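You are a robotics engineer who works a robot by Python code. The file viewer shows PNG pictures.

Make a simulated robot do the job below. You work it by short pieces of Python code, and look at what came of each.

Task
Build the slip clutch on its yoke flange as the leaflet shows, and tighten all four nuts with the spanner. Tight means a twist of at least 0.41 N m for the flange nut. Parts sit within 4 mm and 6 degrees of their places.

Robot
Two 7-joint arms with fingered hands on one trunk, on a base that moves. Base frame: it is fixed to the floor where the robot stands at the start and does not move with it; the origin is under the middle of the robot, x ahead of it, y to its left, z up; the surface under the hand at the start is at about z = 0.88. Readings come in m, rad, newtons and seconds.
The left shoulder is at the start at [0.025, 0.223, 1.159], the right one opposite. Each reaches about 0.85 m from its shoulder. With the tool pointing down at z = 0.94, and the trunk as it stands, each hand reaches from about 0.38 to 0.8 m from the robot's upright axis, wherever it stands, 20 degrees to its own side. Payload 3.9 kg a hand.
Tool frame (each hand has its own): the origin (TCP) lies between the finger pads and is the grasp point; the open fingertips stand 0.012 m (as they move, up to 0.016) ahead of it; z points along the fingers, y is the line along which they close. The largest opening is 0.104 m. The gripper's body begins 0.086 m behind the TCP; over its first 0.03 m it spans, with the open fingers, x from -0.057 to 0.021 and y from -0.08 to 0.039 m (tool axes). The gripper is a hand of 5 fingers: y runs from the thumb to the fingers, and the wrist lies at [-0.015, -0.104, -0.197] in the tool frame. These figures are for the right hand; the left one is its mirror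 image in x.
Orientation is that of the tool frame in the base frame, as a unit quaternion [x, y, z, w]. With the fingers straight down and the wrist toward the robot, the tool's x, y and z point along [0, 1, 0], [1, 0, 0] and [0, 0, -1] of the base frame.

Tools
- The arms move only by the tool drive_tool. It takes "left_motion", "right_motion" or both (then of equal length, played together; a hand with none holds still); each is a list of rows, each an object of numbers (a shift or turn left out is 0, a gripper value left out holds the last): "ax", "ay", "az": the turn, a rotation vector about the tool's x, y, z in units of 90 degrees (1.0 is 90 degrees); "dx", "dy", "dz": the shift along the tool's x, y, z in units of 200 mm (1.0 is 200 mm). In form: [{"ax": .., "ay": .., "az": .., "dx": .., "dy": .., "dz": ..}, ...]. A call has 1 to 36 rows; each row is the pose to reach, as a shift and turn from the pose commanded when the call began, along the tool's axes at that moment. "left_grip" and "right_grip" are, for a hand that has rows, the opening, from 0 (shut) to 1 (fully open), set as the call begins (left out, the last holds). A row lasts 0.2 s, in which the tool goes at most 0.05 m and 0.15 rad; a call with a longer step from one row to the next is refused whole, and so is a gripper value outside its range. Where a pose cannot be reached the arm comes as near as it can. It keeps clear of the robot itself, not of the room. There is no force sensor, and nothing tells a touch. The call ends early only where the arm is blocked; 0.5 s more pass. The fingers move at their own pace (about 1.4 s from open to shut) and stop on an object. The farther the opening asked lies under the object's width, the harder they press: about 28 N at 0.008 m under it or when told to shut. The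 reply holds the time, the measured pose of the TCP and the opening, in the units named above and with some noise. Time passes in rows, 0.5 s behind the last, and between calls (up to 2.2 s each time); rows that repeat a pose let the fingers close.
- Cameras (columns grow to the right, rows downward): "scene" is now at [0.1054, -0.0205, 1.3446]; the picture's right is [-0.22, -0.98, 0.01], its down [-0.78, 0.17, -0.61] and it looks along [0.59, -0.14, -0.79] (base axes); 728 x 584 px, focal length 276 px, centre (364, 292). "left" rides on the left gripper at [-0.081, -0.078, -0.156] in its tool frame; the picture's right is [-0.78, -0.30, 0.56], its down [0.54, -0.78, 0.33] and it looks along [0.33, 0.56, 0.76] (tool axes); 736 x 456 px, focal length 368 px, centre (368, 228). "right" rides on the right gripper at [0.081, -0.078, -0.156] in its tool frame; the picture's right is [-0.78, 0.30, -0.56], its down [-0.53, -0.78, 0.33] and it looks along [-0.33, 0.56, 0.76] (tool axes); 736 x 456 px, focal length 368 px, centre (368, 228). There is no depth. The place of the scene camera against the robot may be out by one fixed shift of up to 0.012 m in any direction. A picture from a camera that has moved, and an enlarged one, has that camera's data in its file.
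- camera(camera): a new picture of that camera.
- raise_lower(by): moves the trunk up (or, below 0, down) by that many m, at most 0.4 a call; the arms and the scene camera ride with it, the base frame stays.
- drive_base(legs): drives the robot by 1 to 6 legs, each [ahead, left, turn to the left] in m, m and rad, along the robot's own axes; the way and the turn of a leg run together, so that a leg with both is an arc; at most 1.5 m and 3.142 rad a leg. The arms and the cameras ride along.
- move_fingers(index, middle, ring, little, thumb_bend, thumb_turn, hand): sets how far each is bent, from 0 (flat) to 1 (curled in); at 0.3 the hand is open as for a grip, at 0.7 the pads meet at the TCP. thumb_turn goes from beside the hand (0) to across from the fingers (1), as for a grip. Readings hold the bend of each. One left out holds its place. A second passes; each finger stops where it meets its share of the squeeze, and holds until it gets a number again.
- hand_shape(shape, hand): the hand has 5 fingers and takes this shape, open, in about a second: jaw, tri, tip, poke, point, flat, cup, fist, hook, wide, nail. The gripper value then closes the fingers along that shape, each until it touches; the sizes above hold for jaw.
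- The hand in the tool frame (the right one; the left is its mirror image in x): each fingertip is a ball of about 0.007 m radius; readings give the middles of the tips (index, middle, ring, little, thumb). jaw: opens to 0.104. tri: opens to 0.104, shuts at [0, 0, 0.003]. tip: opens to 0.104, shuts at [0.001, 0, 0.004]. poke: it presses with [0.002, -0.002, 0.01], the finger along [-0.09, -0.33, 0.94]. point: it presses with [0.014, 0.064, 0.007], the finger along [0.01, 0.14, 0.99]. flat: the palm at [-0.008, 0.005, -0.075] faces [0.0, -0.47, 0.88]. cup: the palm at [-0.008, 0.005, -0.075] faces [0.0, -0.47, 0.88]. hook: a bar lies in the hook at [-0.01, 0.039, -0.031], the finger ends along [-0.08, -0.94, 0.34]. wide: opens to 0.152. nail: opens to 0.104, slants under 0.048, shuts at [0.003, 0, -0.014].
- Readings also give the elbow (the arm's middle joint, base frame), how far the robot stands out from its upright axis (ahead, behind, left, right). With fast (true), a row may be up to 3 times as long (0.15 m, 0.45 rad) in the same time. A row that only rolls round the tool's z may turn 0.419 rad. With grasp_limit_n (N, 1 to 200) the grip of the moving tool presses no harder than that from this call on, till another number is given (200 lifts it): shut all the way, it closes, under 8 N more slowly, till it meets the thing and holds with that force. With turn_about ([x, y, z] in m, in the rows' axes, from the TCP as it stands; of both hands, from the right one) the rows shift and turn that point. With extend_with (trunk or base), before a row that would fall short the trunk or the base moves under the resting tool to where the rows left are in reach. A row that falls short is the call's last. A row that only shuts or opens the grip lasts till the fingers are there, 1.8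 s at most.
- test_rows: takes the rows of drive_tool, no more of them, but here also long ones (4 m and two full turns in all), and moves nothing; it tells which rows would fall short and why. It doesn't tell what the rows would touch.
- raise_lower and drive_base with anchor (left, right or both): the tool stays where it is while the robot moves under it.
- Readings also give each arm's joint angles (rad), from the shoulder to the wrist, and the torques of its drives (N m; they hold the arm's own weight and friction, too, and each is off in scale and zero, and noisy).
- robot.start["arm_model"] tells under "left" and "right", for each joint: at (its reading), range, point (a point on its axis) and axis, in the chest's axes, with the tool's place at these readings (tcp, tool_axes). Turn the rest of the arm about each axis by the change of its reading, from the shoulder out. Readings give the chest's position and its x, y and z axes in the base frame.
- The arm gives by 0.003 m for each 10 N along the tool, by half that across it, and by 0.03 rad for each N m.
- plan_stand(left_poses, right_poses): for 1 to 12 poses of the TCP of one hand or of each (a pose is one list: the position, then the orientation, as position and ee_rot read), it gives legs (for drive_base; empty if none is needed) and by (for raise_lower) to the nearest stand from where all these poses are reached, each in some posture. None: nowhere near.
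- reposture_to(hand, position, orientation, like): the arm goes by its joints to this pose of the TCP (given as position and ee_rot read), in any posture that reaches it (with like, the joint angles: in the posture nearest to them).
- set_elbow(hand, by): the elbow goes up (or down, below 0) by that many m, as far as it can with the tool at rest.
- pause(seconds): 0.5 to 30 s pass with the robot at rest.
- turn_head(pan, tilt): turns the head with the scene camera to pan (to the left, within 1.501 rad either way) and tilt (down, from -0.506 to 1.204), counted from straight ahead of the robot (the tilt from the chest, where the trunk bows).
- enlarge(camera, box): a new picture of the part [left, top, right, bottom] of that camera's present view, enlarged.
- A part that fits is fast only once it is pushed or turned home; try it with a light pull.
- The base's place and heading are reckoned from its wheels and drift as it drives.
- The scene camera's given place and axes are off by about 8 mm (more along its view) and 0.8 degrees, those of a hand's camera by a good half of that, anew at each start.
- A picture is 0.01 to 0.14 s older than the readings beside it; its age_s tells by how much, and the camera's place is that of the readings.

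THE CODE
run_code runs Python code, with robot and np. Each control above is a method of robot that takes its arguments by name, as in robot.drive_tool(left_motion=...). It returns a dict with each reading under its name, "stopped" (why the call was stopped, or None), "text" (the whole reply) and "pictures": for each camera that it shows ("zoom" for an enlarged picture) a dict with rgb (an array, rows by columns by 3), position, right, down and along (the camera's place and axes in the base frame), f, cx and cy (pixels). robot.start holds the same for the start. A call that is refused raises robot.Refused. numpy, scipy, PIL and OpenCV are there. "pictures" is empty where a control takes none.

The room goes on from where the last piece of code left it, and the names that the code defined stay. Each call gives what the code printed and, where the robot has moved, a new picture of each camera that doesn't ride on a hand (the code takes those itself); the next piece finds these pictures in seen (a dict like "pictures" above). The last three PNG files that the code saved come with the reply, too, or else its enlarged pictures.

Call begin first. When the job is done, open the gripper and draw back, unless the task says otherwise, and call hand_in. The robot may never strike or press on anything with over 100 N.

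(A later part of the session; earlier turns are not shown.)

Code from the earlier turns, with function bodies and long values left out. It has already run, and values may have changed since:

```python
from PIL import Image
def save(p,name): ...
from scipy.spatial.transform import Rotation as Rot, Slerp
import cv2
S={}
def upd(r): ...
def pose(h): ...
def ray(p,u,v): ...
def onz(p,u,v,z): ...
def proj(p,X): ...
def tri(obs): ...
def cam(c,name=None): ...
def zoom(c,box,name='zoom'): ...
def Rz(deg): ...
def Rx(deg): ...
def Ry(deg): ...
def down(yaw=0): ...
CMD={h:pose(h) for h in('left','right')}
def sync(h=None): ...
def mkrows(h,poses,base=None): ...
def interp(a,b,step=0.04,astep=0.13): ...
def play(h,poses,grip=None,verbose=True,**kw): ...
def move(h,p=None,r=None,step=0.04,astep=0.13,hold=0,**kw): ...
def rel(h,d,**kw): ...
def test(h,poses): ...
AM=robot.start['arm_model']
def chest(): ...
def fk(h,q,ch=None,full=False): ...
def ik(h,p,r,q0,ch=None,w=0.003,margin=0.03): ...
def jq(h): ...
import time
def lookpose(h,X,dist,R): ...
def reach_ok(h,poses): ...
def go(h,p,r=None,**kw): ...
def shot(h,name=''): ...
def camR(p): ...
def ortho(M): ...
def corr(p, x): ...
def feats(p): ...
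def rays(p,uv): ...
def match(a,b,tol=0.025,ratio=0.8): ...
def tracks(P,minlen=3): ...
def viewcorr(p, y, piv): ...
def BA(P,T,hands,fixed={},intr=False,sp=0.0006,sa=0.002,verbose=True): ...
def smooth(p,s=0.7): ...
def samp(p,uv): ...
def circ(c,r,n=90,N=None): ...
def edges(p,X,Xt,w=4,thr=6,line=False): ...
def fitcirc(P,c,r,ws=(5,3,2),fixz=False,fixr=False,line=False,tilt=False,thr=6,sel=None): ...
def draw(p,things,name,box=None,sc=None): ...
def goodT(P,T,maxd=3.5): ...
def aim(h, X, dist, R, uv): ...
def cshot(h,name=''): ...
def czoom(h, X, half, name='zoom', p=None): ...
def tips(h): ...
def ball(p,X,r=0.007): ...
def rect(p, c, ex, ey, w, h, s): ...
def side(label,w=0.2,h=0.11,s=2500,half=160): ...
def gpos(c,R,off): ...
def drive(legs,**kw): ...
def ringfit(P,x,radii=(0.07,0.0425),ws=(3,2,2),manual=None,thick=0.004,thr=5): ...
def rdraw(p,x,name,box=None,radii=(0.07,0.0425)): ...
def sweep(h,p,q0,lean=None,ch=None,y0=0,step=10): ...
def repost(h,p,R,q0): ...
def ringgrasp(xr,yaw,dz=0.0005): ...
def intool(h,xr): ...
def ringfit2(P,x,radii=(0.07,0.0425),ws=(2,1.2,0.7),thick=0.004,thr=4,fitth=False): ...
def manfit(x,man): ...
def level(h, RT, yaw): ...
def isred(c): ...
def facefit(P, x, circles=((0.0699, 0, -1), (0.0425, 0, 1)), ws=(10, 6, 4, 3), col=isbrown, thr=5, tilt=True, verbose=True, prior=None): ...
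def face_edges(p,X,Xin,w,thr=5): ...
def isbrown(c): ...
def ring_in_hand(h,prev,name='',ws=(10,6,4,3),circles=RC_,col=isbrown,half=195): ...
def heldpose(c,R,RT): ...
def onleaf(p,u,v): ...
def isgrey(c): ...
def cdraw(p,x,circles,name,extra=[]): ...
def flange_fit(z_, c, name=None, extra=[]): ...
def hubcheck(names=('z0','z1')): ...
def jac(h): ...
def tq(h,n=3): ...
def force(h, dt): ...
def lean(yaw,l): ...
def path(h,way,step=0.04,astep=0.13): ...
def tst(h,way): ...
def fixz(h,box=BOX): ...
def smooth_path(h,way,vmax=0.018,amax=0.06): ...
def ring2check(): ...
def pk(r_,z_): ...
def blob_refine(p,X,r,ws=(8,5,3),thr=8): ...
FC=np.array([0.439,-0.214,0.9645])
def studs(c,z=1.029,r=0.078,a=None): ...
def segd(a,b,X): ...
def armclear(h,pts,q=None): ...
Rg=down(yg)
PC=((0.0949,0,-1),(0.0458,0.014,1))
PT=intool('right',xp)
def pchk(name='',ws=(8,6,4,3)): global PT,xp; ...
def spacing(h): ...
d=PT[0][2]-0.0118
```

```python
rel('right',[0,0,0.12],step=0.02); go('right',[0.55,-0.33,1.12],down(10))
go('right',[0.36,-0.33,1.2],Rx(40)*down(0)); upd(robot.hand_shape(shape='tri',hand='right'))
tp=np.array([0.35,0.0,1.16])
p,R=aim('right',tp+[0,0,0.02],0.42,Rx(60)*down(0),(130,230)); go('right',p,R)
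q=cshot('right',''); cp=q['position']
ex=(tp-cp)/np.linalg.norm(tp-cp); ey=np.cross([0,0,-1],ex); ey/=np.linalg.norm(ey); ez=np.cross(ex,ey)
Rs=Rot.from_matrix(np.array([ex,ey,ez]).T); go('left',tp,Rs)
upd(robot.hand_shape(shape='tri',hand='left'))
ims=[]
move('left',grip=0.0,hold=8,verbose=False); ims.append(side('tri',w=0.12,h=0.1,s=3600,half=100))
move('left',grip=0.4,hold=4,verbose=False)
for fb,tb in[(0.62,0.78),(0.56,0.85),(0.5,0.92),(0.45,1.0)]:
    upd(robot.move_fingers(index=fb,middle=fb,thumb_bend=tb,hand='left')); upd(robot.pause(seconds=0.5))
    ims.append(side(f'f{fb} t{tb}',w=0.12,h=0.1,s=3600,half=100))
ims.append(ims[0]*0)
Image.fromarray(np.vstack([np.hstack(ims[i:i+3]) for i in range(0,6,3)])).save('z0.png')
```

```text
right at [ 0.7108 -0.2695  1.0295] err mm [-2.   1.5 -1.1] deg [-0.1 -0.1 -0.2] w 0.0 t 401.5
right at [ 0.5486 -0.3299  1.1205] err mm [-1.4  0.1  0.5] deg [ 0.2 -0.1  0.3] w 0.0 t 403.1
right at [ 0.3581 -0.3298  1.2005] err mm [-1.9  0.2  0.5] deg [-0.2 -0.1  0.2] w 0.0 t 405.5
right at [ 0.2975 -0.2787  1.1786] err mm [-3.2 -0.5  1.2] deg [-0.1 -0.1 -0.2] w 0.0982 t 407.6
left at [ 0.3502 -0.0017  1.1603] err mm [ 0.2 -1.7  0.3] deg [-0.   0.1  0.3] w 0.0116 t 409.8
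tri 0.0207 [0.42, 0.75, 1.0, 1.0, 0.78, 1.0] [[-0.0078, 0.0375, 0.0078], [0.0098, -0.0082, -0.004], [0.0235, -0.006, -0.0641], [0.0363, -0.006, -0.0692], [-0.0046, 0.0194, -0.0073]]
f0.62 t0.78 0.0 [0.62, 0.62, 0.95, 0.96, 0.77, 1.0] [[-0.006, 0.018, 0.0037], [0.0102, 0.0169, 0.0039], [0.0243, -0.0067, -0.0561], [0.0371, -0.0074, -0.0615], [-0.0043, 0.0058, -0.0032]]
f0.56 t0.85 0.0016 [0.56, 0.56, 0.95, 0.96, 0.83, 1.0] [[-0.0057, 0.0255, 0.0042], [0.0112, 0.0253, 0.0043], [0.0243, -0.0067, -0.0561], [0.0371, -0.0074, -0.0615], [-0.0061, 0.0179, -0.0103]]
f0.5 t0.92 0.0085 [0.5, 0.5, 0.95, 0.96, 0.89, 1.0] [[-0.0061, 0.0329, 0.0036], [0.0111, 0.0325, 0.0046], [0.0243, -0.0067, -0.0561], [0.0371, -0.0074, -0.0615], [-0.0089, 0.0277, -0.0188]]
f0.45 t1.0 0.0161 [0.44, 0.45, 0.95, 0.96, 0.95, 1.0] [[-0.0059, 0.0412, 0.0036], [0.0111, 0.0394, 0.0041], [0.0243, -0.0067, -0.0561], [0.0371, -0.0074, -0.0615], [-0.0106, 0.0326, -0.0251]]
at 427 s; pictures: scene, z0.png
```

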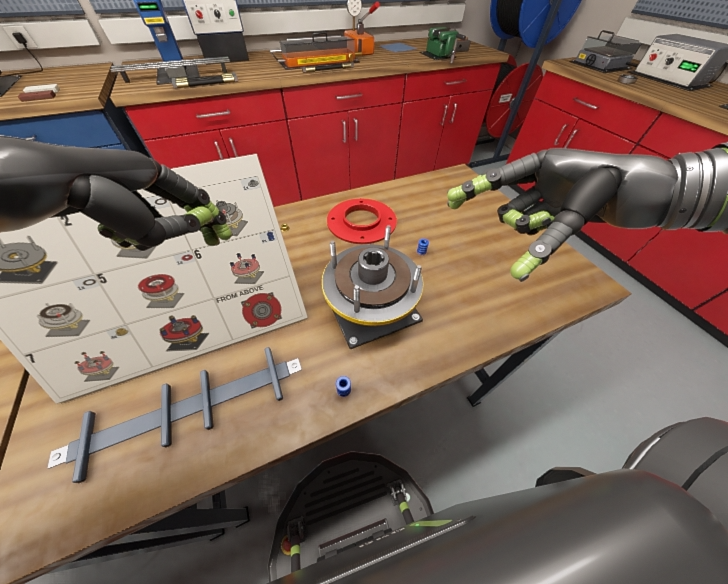

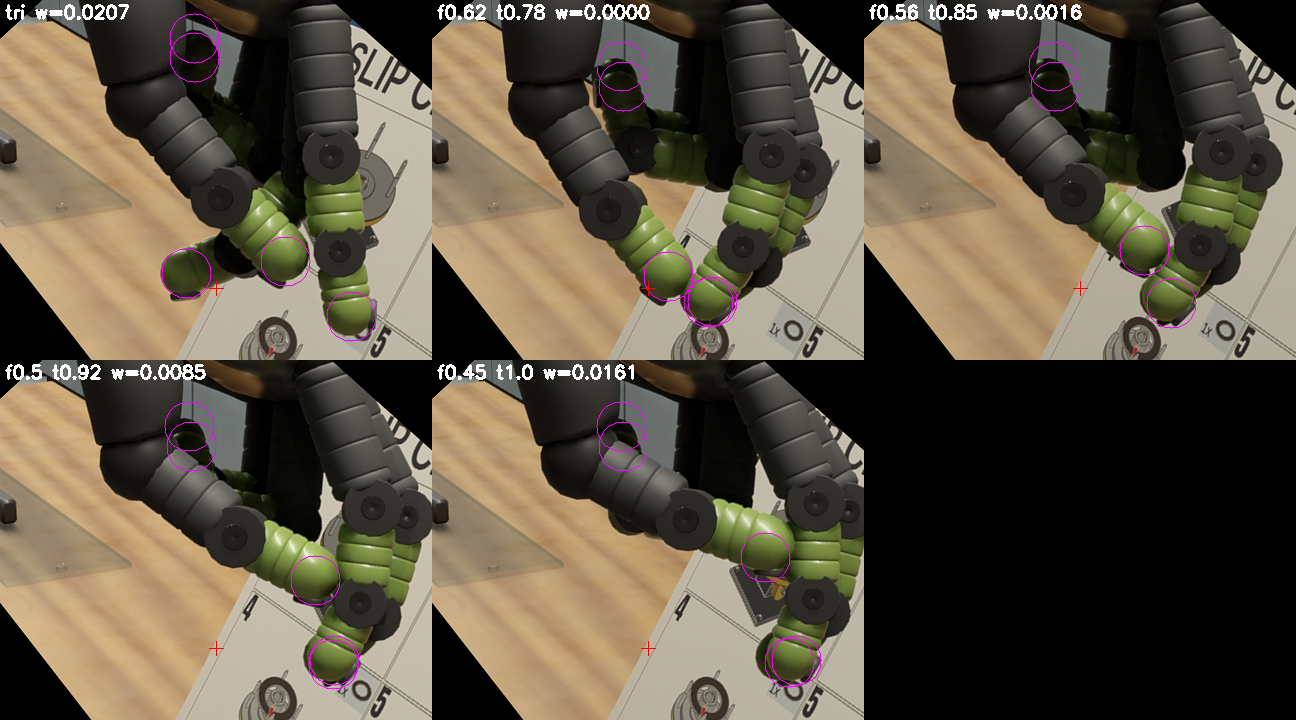

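```python
def fingers(h,**kw):
    r=upd(robot.move_fingers(hand=h,**kw)); return r
go('left',[0.33,0.12,1.18],Rx(-30)*down(0))
for h in('left','right'):
    upd(robot.hand_shape(shape='tri',hand=h)); fingers(h,index=0.5,middle=0.5,thumb_bend=0.75); upd(robot.pause(seconds=0.6)); print(h,S[h+'_bend'],S[h+'_fingertips'])
LEAN=25
def wallpose(h,c,az,th=None,r_th=0.0585,z_th=0.009):
    # hand at azimuth az of the collar; thumb ball at radius r_th, z_th over the plate's top c
    R=lean(az+180,LEAN); u=Rz(az).apply([1,0,0]); th=np.array(TH[h] if th is None else th)
    return np.array(c)+u*r_th+[0,0,z_th]-R.apply([0,th[1],th[2]]),R
TH={h:np.array(S[h+'_fingertips'][4]) for h in('left','right')}
def pl(p,R): return [*map(float,p),*map(float,R.as_quat())]
for c0 in([0.47,-0.53,0.886],[0.45,-0.47,0.886]):
    cs=[c0,[c0[0],c0[1],1.05],[FC[0],FC[1],1.05],[FC[0],FC[1],0.9845]]
    print(robot.plan_stand(left_poses=[pl(*wallpose('left',c,96.5)) for c in cs],right_poses=[pl(*wallpose('right',c,-83.5)) for c in cs])['text'])
print(wallpose('left',[0.45,-0.5,0.886],96.5)[0])
```

```text
left at [0.3299 0.12   1.1802] err mm [-0.1  0.   0.2] deg [-0.2  0.1 -0.1] w 0.0161 t 428.4
left [0.34, 0.5, 0.95, 0.96, 0.77, 0.99] [[-0.0072, 0.0535, 0.0057], [0.0116, 0.0345, 0.0041], [0.0243, -0.0067, -0.0561], [0.0371, -0.0074, -0.0615], [-0.0067, 0.0001, -0.0004]]
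right [0.37, 0.5, 0.95, 0.96, 0.76, 0.99] [[0.0069, 0.0482, 0.0065], [-0.0107, 0.033, 0.0042], [-0.0245, -0.008, -0.0549], [-0.0357, -0.0091, -0.0618], [0.0075, 0.0019, -0.0001]]
legs: [[0.15, -0.15, 0.0]]
by: 0.0
legs: [[0.075, -0.075, 0.0]]
by: -0.1
[ 0.4434 -0.442   0.8946]
at 434 s; pictures: scene
```

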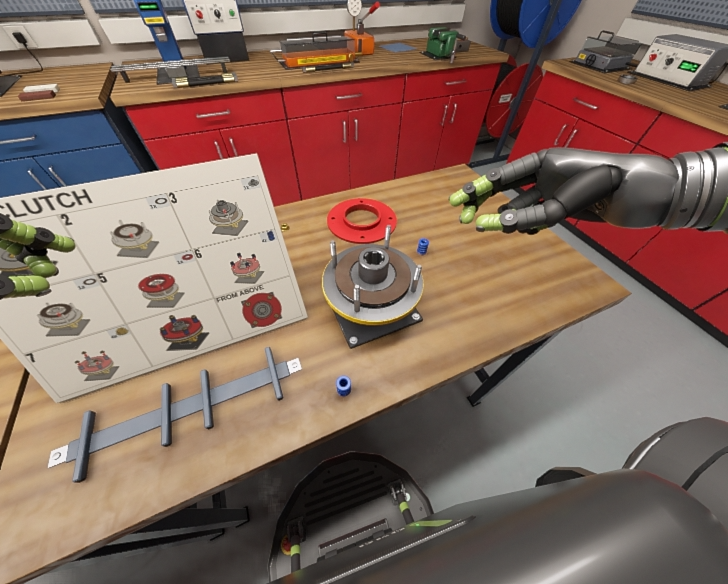

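```python
for h in('left','right'):
    fingers(h,index=0.5,middle=0.5); print(h,S[h+'_bend'],S[h+'_fingertips'])
TH={'left':np.array([-0.003,0.001,-0.0003]),'right':np.array([0.003,0.001,-0.0003])}
def wallpose(h,c,az,r_th=0.0585,z_th=0.009):
    R=lean(az+180,LEAN); u=Rz(az).apply([1,0,0])
    return np.array(c)+u*r_th+[0,0,z_th]-R.apply(TH[h]),R
RED=np.array([0.7134,-0.2757,0.8866]); az=-105
pw,Rw=wallpose('right',RED,az,r_th=0.0635,z_th=0.0095)
tst('right',[([0.5,-0.4,1.12],lean(40,20)),(pw+[0,0,0.1],Rw),(pw,Rw),wallpose('right',[0.70,-0.56,0.8866],az-15),wallpose('right',[0.47,-0.62,0.8866],az-22)])
for X in np.array(S['right_fingertips']): print(np.round((pw+Rw.apply(X)-RED)@np.array([Rz(az).apply([1,0,0]),Rz(az).apply([0,1,0]),[0,0,1]]).T*1000,1))
```

```text
left [0.34, 0.5, 0.95, 0.96, 0.77, 0.99] [[-0.0072, 0.0509, 0.0055], [0.0116, 0.0345, 0.0041], [0.0243, -0.0067, -0.0561], [0.0371, -0.0074, -0.0615], [-0.0067, 0.0001, -0.0004]]
right [0.5, 0.5, 0.95, 0.96, 0.76, 0.99] [[0.0068, 0.0326, 0.0041], [-0.0107, 0.033, 0.0042], [-0.0245, -0.008, -0.0549], [-0.0357, -0.0091, -0.0618], [0.0075, 0.0019, -0.0001]]
right 23 right hand would fall short: row 11, 12, 13, 14, 15, 16, 17, 18, 19, 20, 21, 22 (row 11: the arm is stretched; short by 0.03 m and 0.07 rad; another posture of the arm reaches the last pose; with extend_with the robot looks for a place from which the rows are in reach)
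[33.  -3.8 18.9]
[32.6 13.7 18.9]
[94.7 27.5 55.2]
[98.6 38.7 61. ]
[62.6 -4.5  9.7]
at 437 s; pictures: scene
```

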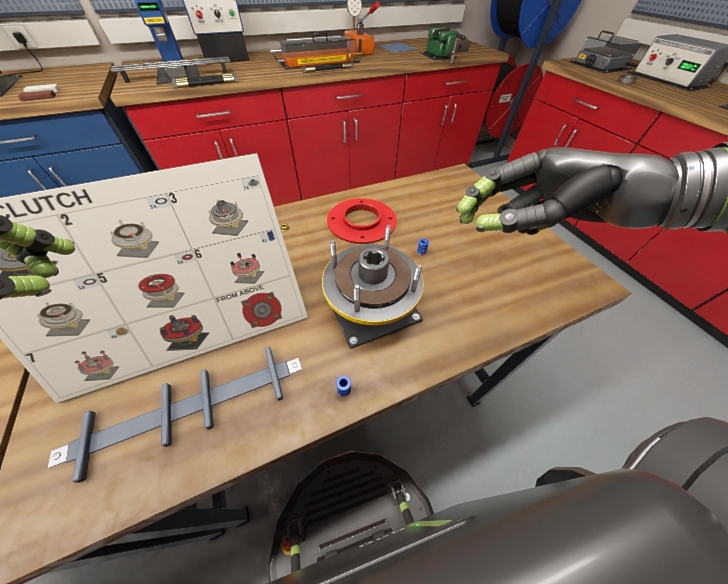

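```python
upd(robot.hand_shape(shape='tri',hand='left'))
drive([[0.025,-0.34,0]])
for h in('left','right'):
    fingers(h,index=0.55,middle=0.55); fingers(h,thumb_bend=0.775); upd(robot.pause(seconds=0.6)); print(h,S[h+'_bend'],S[h+'_fingertips'])
TH={'left':np.array([-0.003,0.005,-0.0027]),'right':np.array([0.003,0.005,-0.0027])}
az=-108
pw,Rw=wallpose('right',RED,az,r_th=0.061,z_th=0.009)
tst('right',[([0.5,-0.5,1.12],lean(40,20)),(pw+[0,0,0.1],Rw),(pw,Rw),wallpose('right',[0.68,-0.56,0.8866],az-15),wallpose('right',[0.47,-0.62,0.8866],az-22)])
upd(robot.turn_head(pan=0.0,tilt=0.87));
```

```text
drive None [0.0497, -0.3999, -0.006] 440.6
left [0.55, 0.55, 0.95, 0.96, 0.77, 0.99] [[-0.0059, 0.0258, 0.0043], [0.0103, 0.0268, 0.0037], [0.0243, -0.0067, -0.0561], [0.0371, -0.0074, -0.0615], [-0.0081, 0.0042, -0.0013]]
right [0.55, 0.55, 0.95, 0.96, 0.77, 0.99] [[0.0057, 0.0264, 0.0042], [-0.011, 0.0261, 0.0041], [-0.0245, -0.008, -0.0549], [-0.0357, -0.0091, -0.0618], [0.008, 0.0046, -0.0022]]
right 22 every row is in reach
at 448 s; pictures: scene
```

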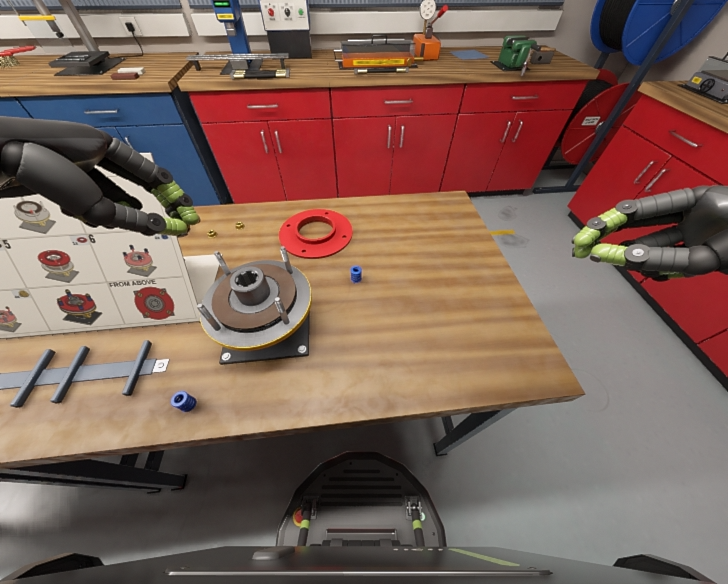

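```python
fingers('right',index=0.51,middle=0.51)
go('right',[0.5,-0.55,1.12],lean(40,20)); go('right',pw+[0,0,0.1],Rw); go('right',pw+[0,0,0.035],Rw,step=0.02)
def platefit(h,x0,name='',half=250,ws=(20,14,8,6,4,3),ang=None,tilt=True):
    z_=czoom(h,x0[:3],half,''); x=facefit([z_],x0,circles=PC,col=isred,ws=ws,tilt=tilt)
    N=Rot.from_rotvec([x[3],x[4],0]); a=None; ex=[]
    if ang is not None:
        # heading of the holes from the darkness along the bolt circle
        t=np.radians(np.arange(0,360,0.25)); X=x[:3]+N.apply(np.c_[np.cos(t),np.sin(t),0*t]*0.078); u=proj(z_,X); c=samp(z_,u)
        ins=(u[:,0]>2)&(u[:,0]<733)&(u[:,1]>2)&(u[:,1]<453); red=(c[:,0]>c[:,1]*1.55)&ins
        g=np.linalg.norm(np.roll(c,1,0)-np.roll(c,-1,0),axis=1); A=[]
        for k in range(4):
            i0=int((ang+90*k)*4); best=(0,0)
            for d in range(-32,33):
                i=(i0+d-16)%1440; j=(i0+d+16)%1440
                if red[(i-6)%1440] and red[(j+6)%1440]:
                    s_=min(g[np.arange(i-1,i+2)%1440].max(),g[np.arange(j-1,j+2)%1440].max())+0.2*(g[i]+g[j])
                    if s_>best[0]: best=(s_,d)
            if best[0]>25: A.append((i0+best[1])/4-90*k)
        a=np.median(A) if A else None; print('  holes at',A)
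        if a is not None: ex=[circ(X_,0.0055,16) for X_ in x[:3]+N.apply(studs([0,0],0,a=np.radians(a+90*np.arange(4))))]
    if name: cdraw(z_,x,PC,name,ex)
    return x,a,z_
xp,pa,zr=platefit('right',np.r_[RED,0,0],'z0',ang=75.7)
def tipsrel(h,x):
    N=Rot.from_rotvec([x[3],x[4],0]); d=N.inv().apply(tips(h)[[0,1,4]]-x[:3]); print('  ',h,'tips r',(np.linalg.norm(d[:,:2],axis=1)*1000).round(1),'h',(d[:,2]*1000).round(1),'az',np.degrees(np.arctan2(d[:,1],d[:,0])).round(1)); return d
tipsrel('right',xp);
```

```text
right at [ 0.4993 -0.5481  1.1217] err mm [-0.7  1.9  1.7] deg [-0.1 -0.2 -0.2] w 0.0127 t 451.5
right at [ 0.6966 -0.338   0.9924] err mm [ 0.2 -0.1  1.4] deg [ 0.  -0.1 -0.2] w 0.0127 t 454.6
right at [ 0.6962 -0.3374  0.9267] err mm [-0.2  0.5  0.7] deg [-0.1  0.1  0.1] w 0.0127 t 455.7
fit [ 0.7152 -0.277   0.8866] tilt deg [ 0.18 -0.01] res 0.22 262
  holes at [74.0, 74.0, 74.5]
   right tips r [32.7 34.8 60.4] h [50.7 49.8 44.3] az [-118.6  -88.5 -115.1]
at 456 s; pictures: scene, z0.png
```

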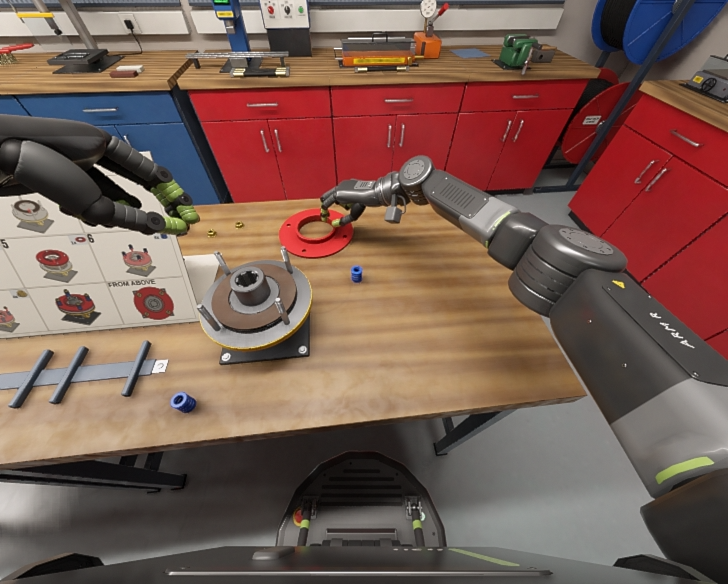

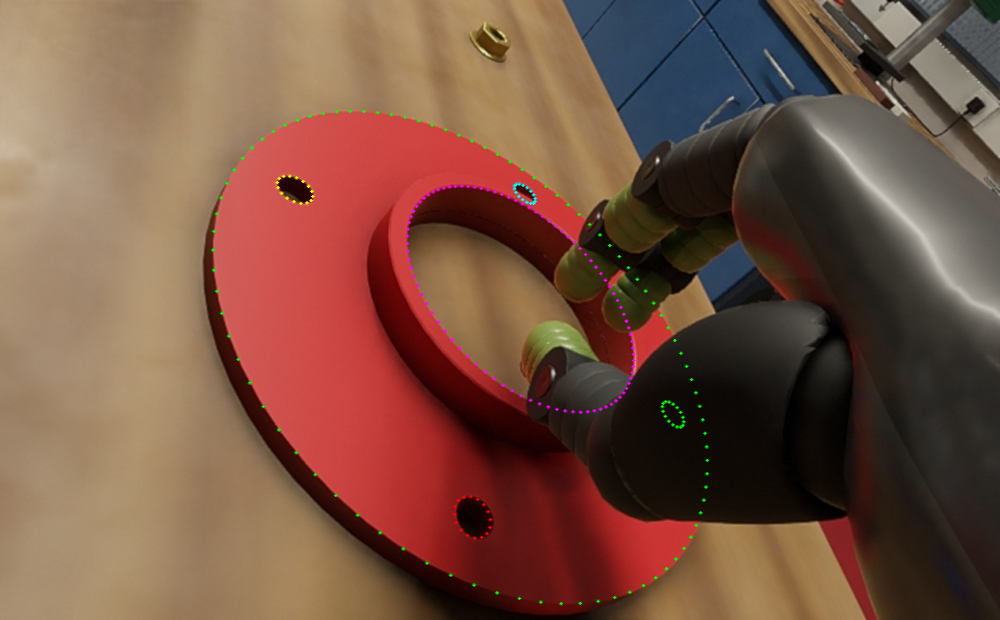

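```python
RED=xp[:3].copy()
move('right',*wallpose('right',RED,az,r_th=0.063,z_th=0.04),verbose=False)
move('right',*wallpose('right',RED,az,r_th=0.063,z_th=0.009),step=0.008); t0_=tq('right',2)
move('right',*wallpose('right',RED,az,r_th=0.058,z_th=0.009),step=0.002)
xp,pa,zr=platefit('right',xp,'',ws=(8,6,4,3)); tipsrel('right',xp); print(force('right',tq('right',2)-t0_))
fingers('right',index=0.85,middle=0.85); upd(robot.pause(seconds=1)); print(S['right_bend'],S['right_fingertips'])
xp,pa,zr=platefit('right',xp,'z0',ws=(8,6,4,3)); tipsrel('right',xp); print(force('right',tq('right',2)-t0_))
zs=czoom('scene',RED+[0,-0.03,0.02],50,'z1')
```

```text
right at [ 0.6963 -0.3392  0.8922] err mm [-1.3  1.8  1.2] deg [-0.1  0.1  0. ] w 0.0126 t 457.8
right at [ 0.6987 -0.337   0.8938] err mm [-0.4 -0.7  2.8] deg [ 0.   0.  -0.1] w 0.0119 t 459.4
fit [ 0.7144 -0.2761  0.8863] tilt deg [0.1 0.2] res 0.19 255
   right tips r [31.8 35.7 58.6] h [18.1 17.3 10.9] az [-112.7  -83.1 -110. ]
[-0.3888 -1.749   1.36  ]
[0.63, 0.62, 0.95, 0.96, 0.77, 1.0] [[0.0086, 0.018, 0.0034], [-0.01, 0.0189, 0.0029], [-0.0245, -0.008, -0.0549], [-0.0357, -0.0091, -0.0618], [-0.0019, 0.0029, -0.0034]]
fit [ 0.7156 -0.2755  0.8878] tilt deg [0.16 0.15] res 0.21 240
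   right tips r [42.3 43.1 58.6] h [ 9.1 10.   9. ] az [-116.5  -91.3 -103.8]
[3.1164 4.4468 0.2583]
at 463 s; pictures: scene, z0.png, z1.png
```

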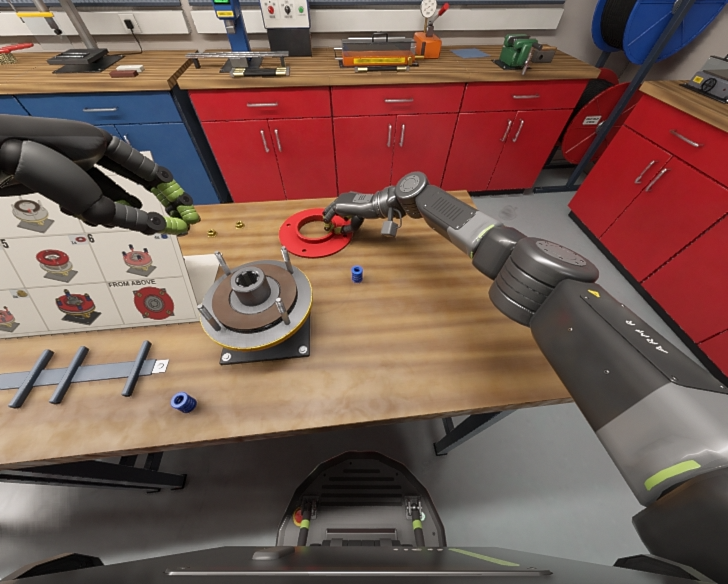

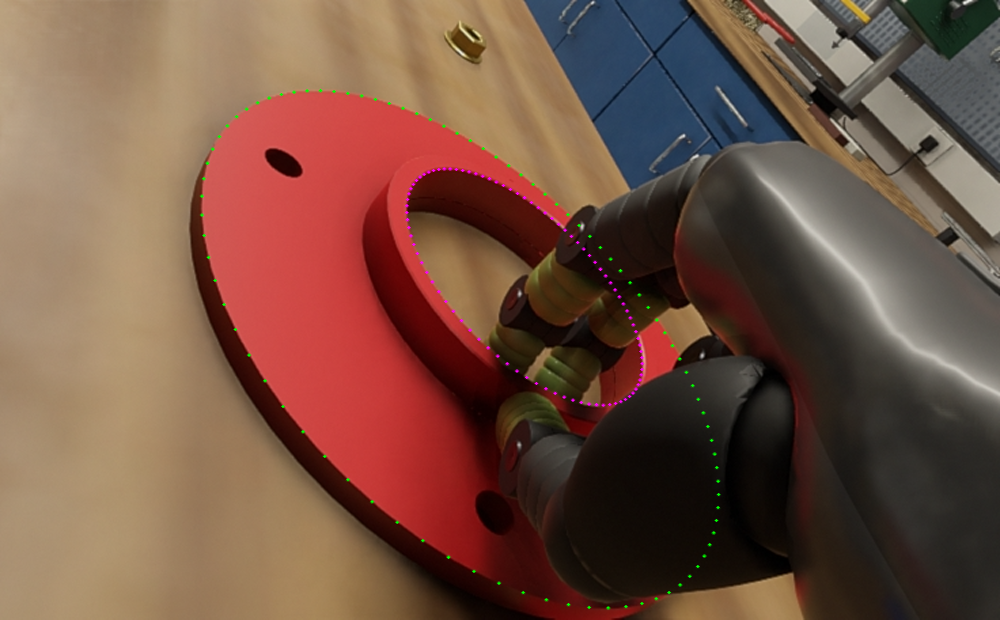

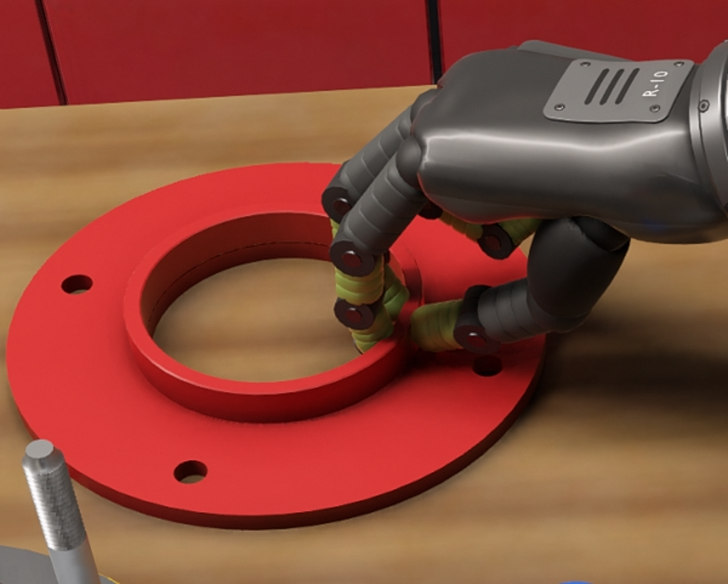

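```python
base_=CMD['right']; u=Rz(az).apply([1,0,0]); piv=RED-u*0.095-[0,0,0.006]; axis=np.cross(u,[0,0,1])
def tipped(deg):
    Rr=Rot.from_rotvec(axis*np.radians(deg)); return piv+Rr.apply(base_[0]-piv),Rr*base_[1]
for d_ in(2,4,6):
    move('right',*tipped(d_),step=0.002); N=Rot.from_rotvec(axis*np.radians(d_-1.5))
    xp,pa,zr=platefit('right',np.r_[piv+N.apply(RED-piv),N.as_rotvec()[:2]],'z0',ws=(16,12,8,6,4,3)); tipsrel('right',xp); print(force('right',tq('right',2)-t0_))
upd(robot.pause(seconds=5)); xp,pa,zr=platefit('right',xp,'z0',ws=(8,6,4,3)); tipsrel('right',xp); print(force('right',tq('right',2)-t0_))
zs=czoom('scene',RED+[0,-0.03,0.02],50,'z1')
```

```text
right at [ 0.6995 -0.3342  0.8937] err mm [ 0.3  1.6 -2.8] deg [-0.  -0.1  0.1] w 0.0042 t 463.6
fit [ 0.7153 -0.2785  0.8859] tilt deg [-0.03  0.05] res 0.21 231
   right tips r [41.9 42.7 56.7] h [11.9 13.2 11.7] az [-115.6  -91.1 -103.9]
[ 1.8383  3.1023 -5.479 ]
right at [ 0.7003 -0.3341  0.9049] err mm [0.9 1.1 3. ] deg [-0.2 -0.3  0. ] w 0.0 t 465.2
fit [ 0.7141 -0.2791  0.8861] tilt deg [0.19 0.1 ] res 0.21 228
   right tips r [47.8 47.9 55. ] h [22.3 23.5 24.7] az [-113.3  -90.9  -99. ]
[2.2565 2.7469 0.8578]
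right at [ 0.7009 -0.3325  0.9085] err mm [1.2 1.9 1.2] deg [ 0.1 -0.1 -0.1] w 0.0024 t 467.2
fit [ 0.7233 -0.2654  0.8822] tilt deg [-7.86  0.97] res 0.48 97
   right tips r [86.  64.6 73.9] h [21.7 22.1 23.6] az [-111.4  -99.2 -103.4]
[-0.0898  0.2769 -0.7242]
fit [ 0.7235 -0.265   0.8816] tilt deg [-7.69  0.96] res 0.44 95
   right tips r [86.3 64.8 74.2] h [22.5 22.8 24.3] az [-111.7  -99.6 -103.7]
[ 0.101   0.4375 -1.1323]
at 473 s; pictures: scene, z0.png, z1.png
```

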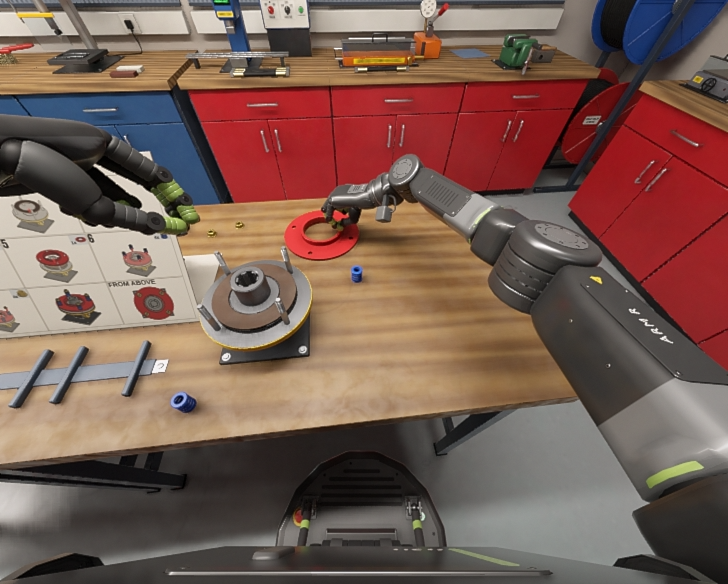

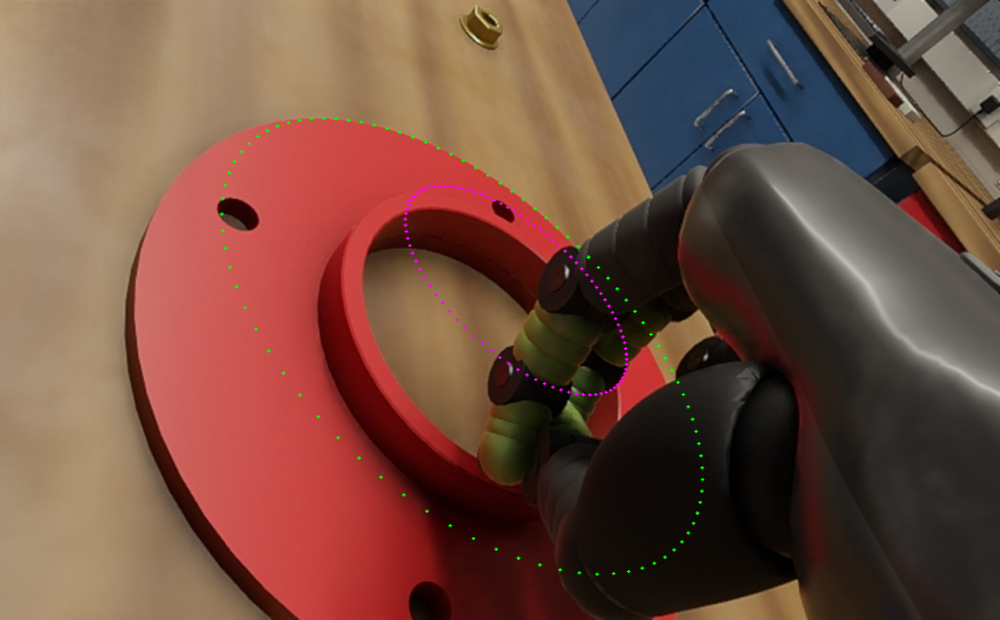

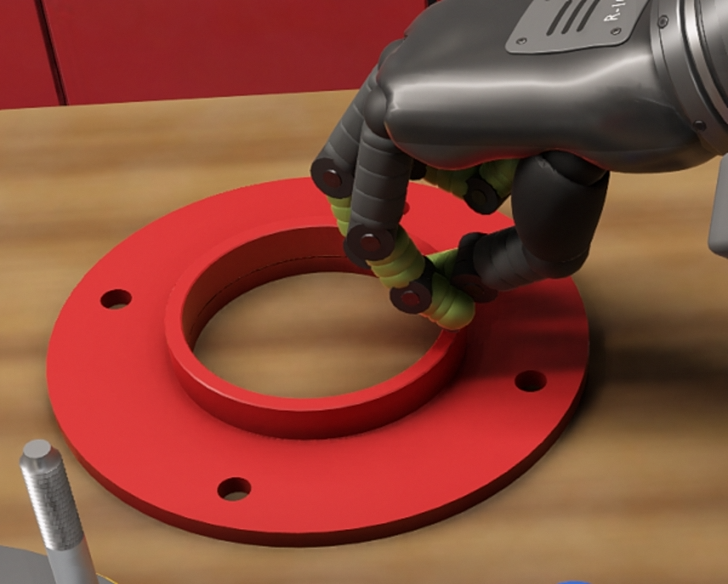

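```python
rel('right',[0,0,0.1],step=0.02); upd(robot.hand_shape(shape='tri',hand='right'))
go('right',[0.45,-0.62,1.15],lean(40,20))
tp=np.array([0.38,-0.33,1.2])
p,R=aim('right',tp+[0,0,0.02],0.45,Rx(60)*down(0),(130,230)); go('right',p,R)
q=cshot('right',''); cp=q['position']
ex=(tp-cp)/np.linalg.norm(tp-cp); ey=np.cross([0,0,-1],ex); ey/=np.linalg.norm(ey); ez=np.cross(ex,ey)
Rs=Rot.from_matrix(np.array([ex,ey,ez]).T); go('left',tp,Rs)
def side(label,w=0.2,h=0.16,s=2200,half=160,cz=-0.05,cy=0.02):
    p,r=pose('left'); c=p+r.apply([0,cy,cz]); z=czoom('right',c,half,'')
    im=rect(z,c,r.apply([0,1,0]),r.apply([0,0,1]),w,h,s)
    for t in S['left_fingertips']:
        cv2.circle(im,(int((t[1]-cy+w/2)*s),int((t[2]-cz+h/2)*s)),int(0.007*s),(255,0,255),1)
    cv2.drawMarker(im,(int((w/2-cy)*s),int((-cz+h/2)*s)),(255,0,0),cv2.MARKER_CROSS,14,1)
    cv2.putText(im,label+' w=%.4f'%S['left_width'],(5,18),0,0.6,(255,255,255),2); print(label,S['left_width'],S['left_bend'],S['left_fingertips']); return im
ims=[]
for sh,g in[('hook',1.0),('hook',0.8),('hook',0.6),('cup',1.0),('cup',0.7),('flat',1.0)]:
    if S['left_shape']!=sh: upd(robot.hand_shape(shape=sh,hand='left'))
    move('left',grip=g,hold=5,verbose=False); ims.append(side(f'{sh} {g}'))
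Image.fromarray(np.vstack([np.hstack(ims[i:i+3]) for i in range(0,6,3)])).save('z0.png')
```

```text
right at [ 0.7012 -0.3327  1.0086] err mm [1.5 1.7 1.3] deg [ 0.1 -0.1 -0.1] w 0.002 t 474.6
right at [ 0.4487 -0.6185  1.1503] err mm [-1.3  1.5  0.3] deg [ 0.  -0.2 -0.1] w 0.0972 t 478.8
right at [ 0.3196 -0.633   1.229 ] err mm [-2.   1.9  1.2] deg [-0.  -0.3 -0.1] w 0.0972 t 482.8
left at [ 0.38   -0.3314  1.1987] err mm [ 0.  -1.4 -1.3] deg [0.  0.  0.1] w 0.0078 t 485.4
hook 1.0 0.0399 [0.59, 0.53, 0.58, 0.68, 0.77, 0.13] [[-0.0079, 0.0333, -0.0169], [0.0112, 0.0366, -0.0097], [0.0283, 0.031, -0.0163], [0.0468, 0.0202, -0.0291], [-0.0487, 0.0486, -0.0422]]
hook 0.8 0.032 [0.72, 0.69, 0.71, 0.74, 0.78, 0.13] [[-0.0078, 0.0231, -0.0215], [0.011, 0.0249, -0.0156], [0.0277, 0.0204, -0.0219], [0.0446, 0.0123, -0.0359], [-0.0487, 0.0486, -0.0422]]
hook 0.6 0.0238 [0.78, 0.76, 0.77, 0.79, 0.77, 0.13] [[-0.0077, 0.0141, -0.0296], [0.01, 0.0164, -0.0246], [0.0285, 0.0114, -0.0296], [0.0455, 0.0067, -0.0426], [-0.0487, 0.0486, -0.0422]]
cup 1.0 0.0589 [0.0, 0.0, 0.0, 0.0, 0.77, 0.24] [[-0.0192, 0.0989, -0.0285], [0.0099, 0.1097, -0.0244], [0.0379, 0.1006, -0.0287], [0.0638, 0.0772, -0.0391], [-0.054, 0.0396, -0.0345]]
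cup 0.7 0.0446 [0.03, 0.03, 0.04, 0.08, 0.77, 0.24] [[-0.0195, 0.091, -0.019], [0.0101, 0.1012, -0.0124], [0.0374, 0.0935, -0.0189], [0.0623, 0.0685, -0.0317], [-0.054, 0.0396, -0.0345]]
flat 1.0 0.0 [0.0, 0.0, 0.0, 0.0, 0.32, 0.0] [[-0.0121, 0.097, -0.0255], [0.0112, 0.1063, -0.0186], [0.0333, 0.0968, -0.0241], [0.0557, 0.0758, -0.0365], [-0.0405, 0.0568, -0.0471]]
at 510 s; pictures: scene, z0.png
```

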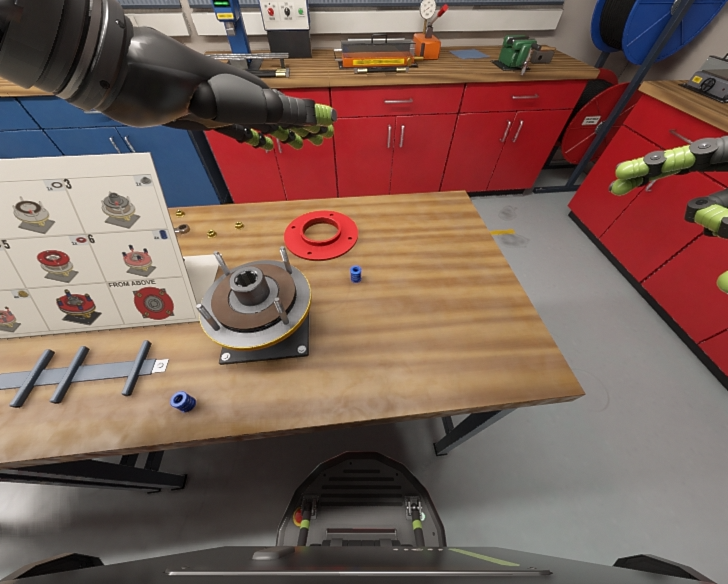

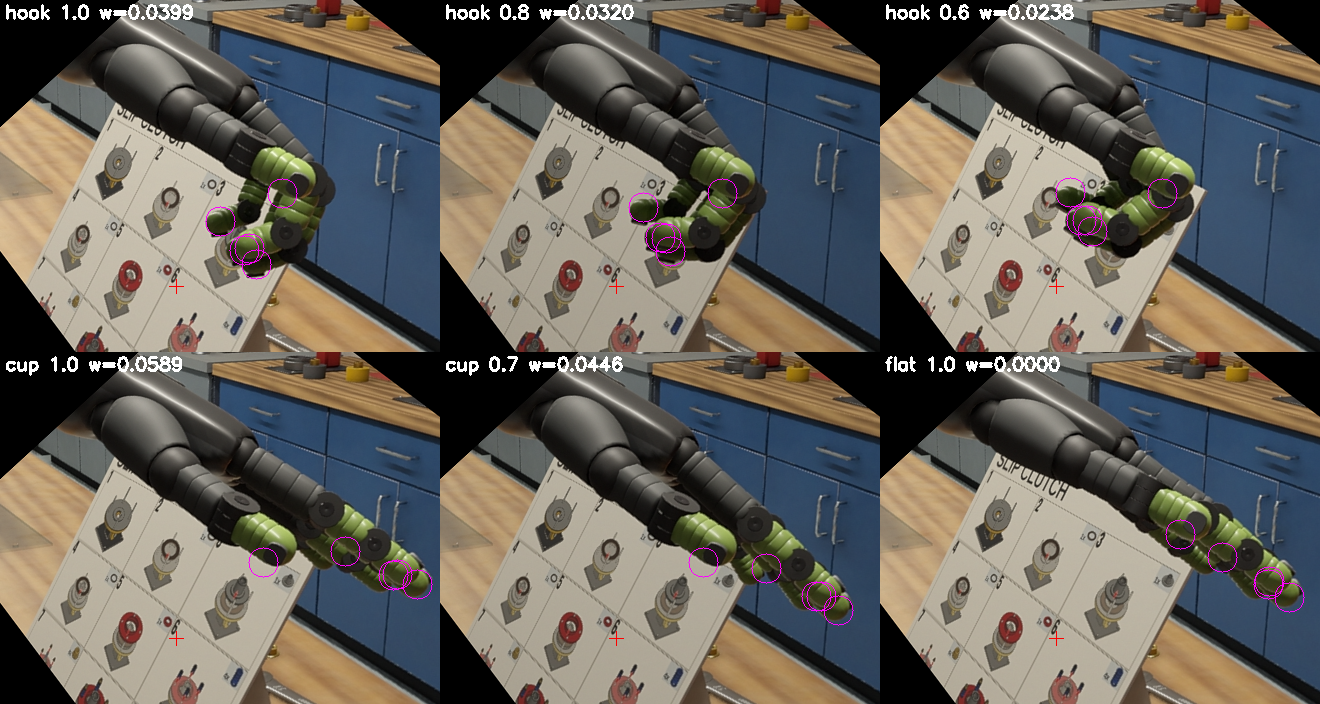

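```python
upd(robot.hand_shape(shape='hook',hand='left'))
qs=cshot('scene',''); 
print([onz(qs,u,v,0.88) for u,v in[(584,395),(466,191),(0,462),(365,416)]], onz(qs,318,229,0.9))
TU=Rz(6.55).apply([1,0,0]); TV=Rz(6.55).apply([0,1,0])
CORNER=np.array([0.335,-0.765,0.88])
HK={'left':np.array([0.010,0.032,-0.0166]),'right':np.array([-0.010,0.032,-0.0166])}
def hookpose(h,c,az,phi=40,r=0.080,dz=-0.013):
    R=lean(az,-phi); return np.array(c)+Rz(az).apply([r,0,dz])-R.apply(HK[h]),R
cc=CORNER+0.033*(TU+TV)+[0,0,0.006]
for phi in(35,50,70):
  for a2 in(96.5,120,141):
    cs=[(cc-[0,0,0.01],141.5),(cc+[0,0,0.17],141.5),([FC[0],FC[1],1.055],a2),([FC[0],FC[1],0.9845],a2)]
    print(phi,a2,repr(robot.plan_stand(left_poses=[pl(*hookpose('left',c,a,phi)) for c,a in cs],right_poses=[pl(*hookpose('right',c,a-180,phi)) for c,a in cs])['text']))
```

```text
[array([ 0.2998, -0.7759,  0.88  ]), array([ 0.9175, -0.7147,  0.88  ]), array([0.2013, 0.1414, 0.88  ]), array([ 0.2659, -0.4024,  0.88  ])] [ 0.7122 -0.2822  0.9   ]
35 96.5 'legs: [[0.0, -0.075, 0.0]]\nby: 0.1'
35 120 'legs: [[0.0, -0.075, 0.0]]\nby: 0.1'
35 141 'legs: None\nby: None'
50 96.5 'legs: [[0.075, -0.075, 0.0]]\nby: 0.1'
50 120 'legs: [[0.075, -0.075, 0.0]]\nby: 0.1'
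50 141 'legs: [[0.075, -0.075, 0.0]]\nby: 0.1'
70 96.5 'legs: [[0.0, -0.075, 0.0], [0.0, 0.0, 0.262]]\nby: 0.1'
70 120 'legs: [[0.0, -0.075, 0.0], [0.0, 0.0, 0.262]]\nby: 0.1'
70 141 'legs: [[0.075, 0.0, 0.0], [0.0, 0.0, 1.571]]\nby: 0.1'
at 517 s; pictures: scene
```

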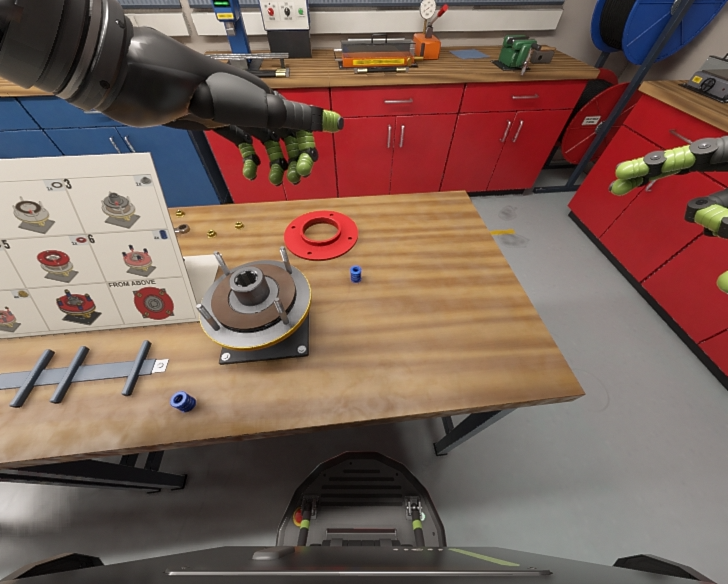

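```python
def chest_at(x,y,hd,dz=0.0):
    Rb=Rz(hd).as_matrix(); return np.array([x,y,0])+Rb@np.array([-0.016,0,1.16+dz]),Rb@Ry(2.9).as_matrix()
# fast numerical IK
AX={h:np.array([np.array(a)/np.linalg.norm(a) for a in AM[h]['axis']]) for h in AM}
def fkJ(h,q,ch):
    m=AM[h]; R=np.eye(3); t=np.zeros(3); P=np.zeros((7,3)); A=np.zeros((7,3))
    for i in range(7):
        pt=np.array(m['point'][i]); P[i]=R@pt+t; A[i]=R@AX[h][i]
        Ri=cv2.Rodrigues(AX[h][i]*(q[i]-m['at'][i]))[0]; t=t+R@(pt-Ri@pt); R=R@Ri
    c,C=ch; p=C@(R@np.array(m['tcp'])+t)+c; P=P@C.T+c; A=A@C.T
    return p,C@R@np.array(m['tool_axes']).T,np.vstack([np.cross(A,p-P).T,A.T]),P
RG=np.array(AM['left']['range']); QM=RG.mean(1); QW=(RG[:,1]-RG[:,0])/2
def fik(h,p,R,q,ch,it=25,ns=0.15):
    q=np.array(q,float); Rm=R.as_matrix()
    for i in range(it):
        a,b,J,P=fkJ(h,q,ch); e=np.r_[p-a,0.25*cv2.Rodrigues(Rm@b.T)[0].ravel()]; J[3:]*=0.25
        Ji=J.T@np.linalg.inv(J@J.T+1e-4*np.eye(6)); g=-((q-QM)/QW)**5*ns*(i<it-5)
        dq=Ji@e+(np.eye(7)-Ji@J)@g; dq*=min(1,0.4/np.abs(dq).max()); q=np.clip(q+dq,RG[:,0],RG[:,1])
    a,b,J,P=fkJ(h,q,ch); return q,np.linalg.norm(np.r_[p-a,0.25*cv2.Rodrigues(Rm@b.T)[0].ravel()]),P
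def follow(h,poses,q0,ch):
    q=q0; mg=9; Qs=[]
    for k,(p,R) in enumerate(poses):
        q2,e,P=fik(h,p,R,q,ch,it=40 if k==0 else 14)
        if e>0.002 or (k and np.abs(q2-q).max()>0.9): return -1,Qs
        q=q2; Qs.append(q); mg=min(mg,(q-RG[:,0]).min(),(RG[:,1]-q).min())
        c,C=ch; el=C.T@(P[3]-c); wr=C.T@(P[5]-c)
        mg=min(mg,(np.hypot(el[0],el[1])-0.2)*5,(np.hypot(wr[0],wr[1])-0.24)*5)
    return mg,Qs
SEEDS={'left':[[1.2,0.6,-1,1.5,1.5,-1,1],[1.2,0.6,-1,1.5,-1.6,1,-2],[0.8,0.3,0,1.5,0,1,0],[0.8,0.3,0,1.5,0,-1,2],[0.8,0.3,0,1.5,0,-1,-2],[1.5,1,-1,1.5,-1.5,1,1]]}
SEEDS['right']=SEEDS['left']
CORNER=np.array([0.305,-0.772,0.88]); cc=CORNER+0.033*(TU+TV)+[0,0,0.006]
def cradle_path(h,phi,a2,a1=141.5):
    cs=[(cc-[0,0,0.01],a1),(cc+[0,0,0.08],a1),(cc+[0,0,0.17],a1)]+[(cc+(FC-cc)*[t,t,0]+[0,0,0.17],a1+(a2-a1)*t) for t in(0.25,0.5,0.75,1)]+[([FC[0],FC[1],0.9845],a2)]
    return [hookpose(h,c,a if h=='left' else a-180,phi) for c,a in cs]
t0=time.time(); res=[]
for phi in(40,55):
  for a2 in(110,):
    for bx,by_,hd in[(0.0,-0.5,0),(-0.08,-0.55,0),(-0.08,-0.6,15),(0,-0.6,15),(-0.08,-0.7,30),(-0.15,-0.55,10)]:
      for dz in(0,0.1):
        ch=chest_at(bx,by_,hd,dz); o={}
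        for h in('left','right'):
            ps=cradle_path(h,phi,a2); o[h]=max((follow(h,ps,s,ch) for s in SEEDS[h]),key=lambda t:t[0])
        print(phi,a2,bx,by_,hd,dz,[round(o[h][0],2) for h in o],[np.round(o[h][1][0],1) if o[h][1] else None for h in o])
print(time.time()-t0)
```

```text
40 110 0.0 -0.5 0 0 [np.float64(0.12), -1] [array([ 1.5, -0.3, -1.7,  1.6, -1.8,  1.5,  1.2]), array([ 1.3,  1.1, -1.4,  1.9,  1.5, -1.5,  1.5])]
40 110 0.0 -0.5 0 0.1 [np.float64(0.12), -1] [array([ 1.2, -0.3, -1.7,  1.4, -2. ,  1.5,  1.1]), array([ 1. ,  1. , -1.4,  1.8,  1.3, -1.4,  1.4])]
40 110 -0.08 -0.55 0 0 [np.float64(0.3), -1] [array([ 1.5, -0.1, -1.7,  1.5, -1.7,  1.5,  1. ]), array([ 1.4,  0.8, -1.5,  1.6,  1.5, -1.5,  1.5])]
40 110 -0.08 -0.55 0 0.1 [np.float64(0.29), -1] [array([ 1.2, -0.1, -1.7,  1.4, -2. ,  1.4,  0.9]), array([ 1.2,  0.8, -1.4,  1.5,  1.3, -1.4,  1.4])]
40 110 -0.08 -0.6 15 0 [np.float64(0.18), -1] [array([ 1.5, -0.2, -1.7,  1.5, -1.7,  1.5,  0.8]), array([ 1.3,  1.1, -1.4,  1.9,  1.5, -1.5,  1.7])]
40 110 -0.08 -0.6 15 0.1 [np.float64(0.18), -1] [array([ 1.2, -0.2, -1.7,  1.4, -2. ,  1.4,  0.7]), array([ 1. ,  1. , -1.3,  1.7,  1.3, -1.4,  1.6])]
40 110 0 -0.6 15 0 [np.float64(0.19), -1] [array([ 1.5, -0.2, -1.7,  1.8, -1.8,  1.5,  1.1]), array([ 1.2,  1.2, -1.3,  2.2,  1.4, -1.5,  1.9])]
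40 110 0 -0.6 15 0.1 [np.float64(0.19), -1] [array([ 1.2, -0.2, -1.8,  1.7, -2.1,  1.5,  1. ]), array([ 0.9,  1.1, -1.3,  2. ,  1.2, -1.3,  1.8])]
40 110 -0.08 -0.7 30 0 [-1, -1] [None, array([ 1.2,  1.2, -1.3,  2. ,  1.4, -1.5,  2. ])]
40 110 -0.08 -0.7 30 0.1 [-1, -1] [None, array([ 0.9,  1.1, -1.3,  1.9,  1.2, -1.3,  1.9])]
40 110 -0.15 -0.55 10 0 [np.float64(0.05), -1] [array([ 1.5, -0.3, -1.7,  1.1, -1.6,  1.4,  0.6]), array([ 1.4,  0.9, -1.4,  1.5,  1.5, -1.5,  1.4])]
40 110 -0.15 -0.55 10 0.1 [np.float64(0.03), -1] [array([ 1.2, -0.4, -1.7,  0.9, -1.9,  1.4,  0.5]), array([ 1.1,  0.8, -1.3,  1.3,  1.3, -1.4,  1.3])]
55 110 0.0 -0.5 0 0 [np.float64(0.12), np.float64(0.11)] [array([ 1.5, -0.2, -1.8,  1.8, -2. ,  1.4,  1.4]), array([ 1.2,  1. , -1.3,  1.7, -1.5,  1.6, -1.8])]
55 110 0.0 -0.5 0 0.1 [np.float64(0.15), np.float64(0.13)] [array([ 1.2, -0.2, -1.8,  1.7, -2.3,  1.4,  1.3]), array([ 1. ,  1. , -1.2,  1.6, -1.6,  1.5, -1.9])]
55 110 -0.08 -0.55 0 0 [np.float64(0.38), -1] [array([ 1.5, -0. , -1.8,  1.8, -2. ,  1.3,  1.2]), array([ 1.4,  0.8, -1.5,  1.4,  1.7, -1.6,  1.3])]
55 110 -0.08 -0.55 0 0.1 [np.float64(0.4), -1] [array([ 1.2,  0. , -1.7,  1.7, -2.3,  1.3,  1.1]), array([ 1.2,  0.7, -1.4,  1.2,  1.6, -1.5,  1.2])]
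code99:18: RuntimeWarning: divide by zero encountered in scalar divide
  dq=Ji@e+(np.eye(7)-Ji@J)@g; dq*=min(1,0.4/np.abs(dq).max()); q=np.clip(q+dq,RG[:,0],RG[:,1])
55 110 -0.08 -0.6 15 0 [np.float64(0.31), -1] [array([ 1.4, -0.1, -1.7,  1.8, -2. ,  1.3,  1. ]), array([ 1.3,  1.1, -1.3,  1.7,  1.7, -1.5,  1.5])]
55 110 -0.08 -0.6 15 0.1 [np.float64(0.31), -1] [array([ 1.2, -0.1, -1.7,  1.6, -2.3,  1.3,  0.9]), array([ 1. ,  1. , -1.3,  1.5,  1.6, -1.4,  1.4])]
55 110 0 -0.6 15 0 [np.float64(-0.06), np.float64(0.1)] [array([ 1.5, -0.1, -1.8,  2. , -2. ,  1.3,  1.3]), array([ 1.2,  1.2, -1.3,  2. , -1.5,  1.5, -1.5])]
55 110 0 -0.6 15 0.1 [np.float64(-0.04), np.float64(0.12)] [array([ 1.1, -0.1, -1.8,  1.9, -2.4,  1.4,  1.1]), array([ 0.9,  1.2, -1.3,  1.9, -1.6,  1.3, -1.6])]
55 110 -0.08 -0.7 30 0 [-1, -1] [None, array([ 1.1,  1.3, -1.2,  1.9,  1.7, -1.4,  1.7])]
55 110 -0.08 -0.7 30 0.1 [-1, -1] [array([ 0.2, -0.4, -0.8,  1.7, -0. , -1.7,  2.7]), array([ 0.9,  1.2, -1.2,  1.7,  1.6, -1.3,  1.7])]
55 110 -0.15 -0.55 10 0 [np.float64(0.22), -1] [array([ 1.4, -0.2, -1.6,  1.4, -2. ,  1.3,  0.8]), array([ 1.4,  0.9, -1.4,  1.2,  1.7, -1.6,  1.2])]
55 110 -0.15 -0.55 10 0.1 [np.float64(0.2), -1] [array([ 1.2, -0.2, -1.7,  1.3, -2.2,  1.2,  0.7]), array([ 1.2,  0.8, -1.3,  1. ,  1.6, -1.5,  1. ])]
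12.313169956207275
at 517 s; pictures: none, as the robot has not moved
```

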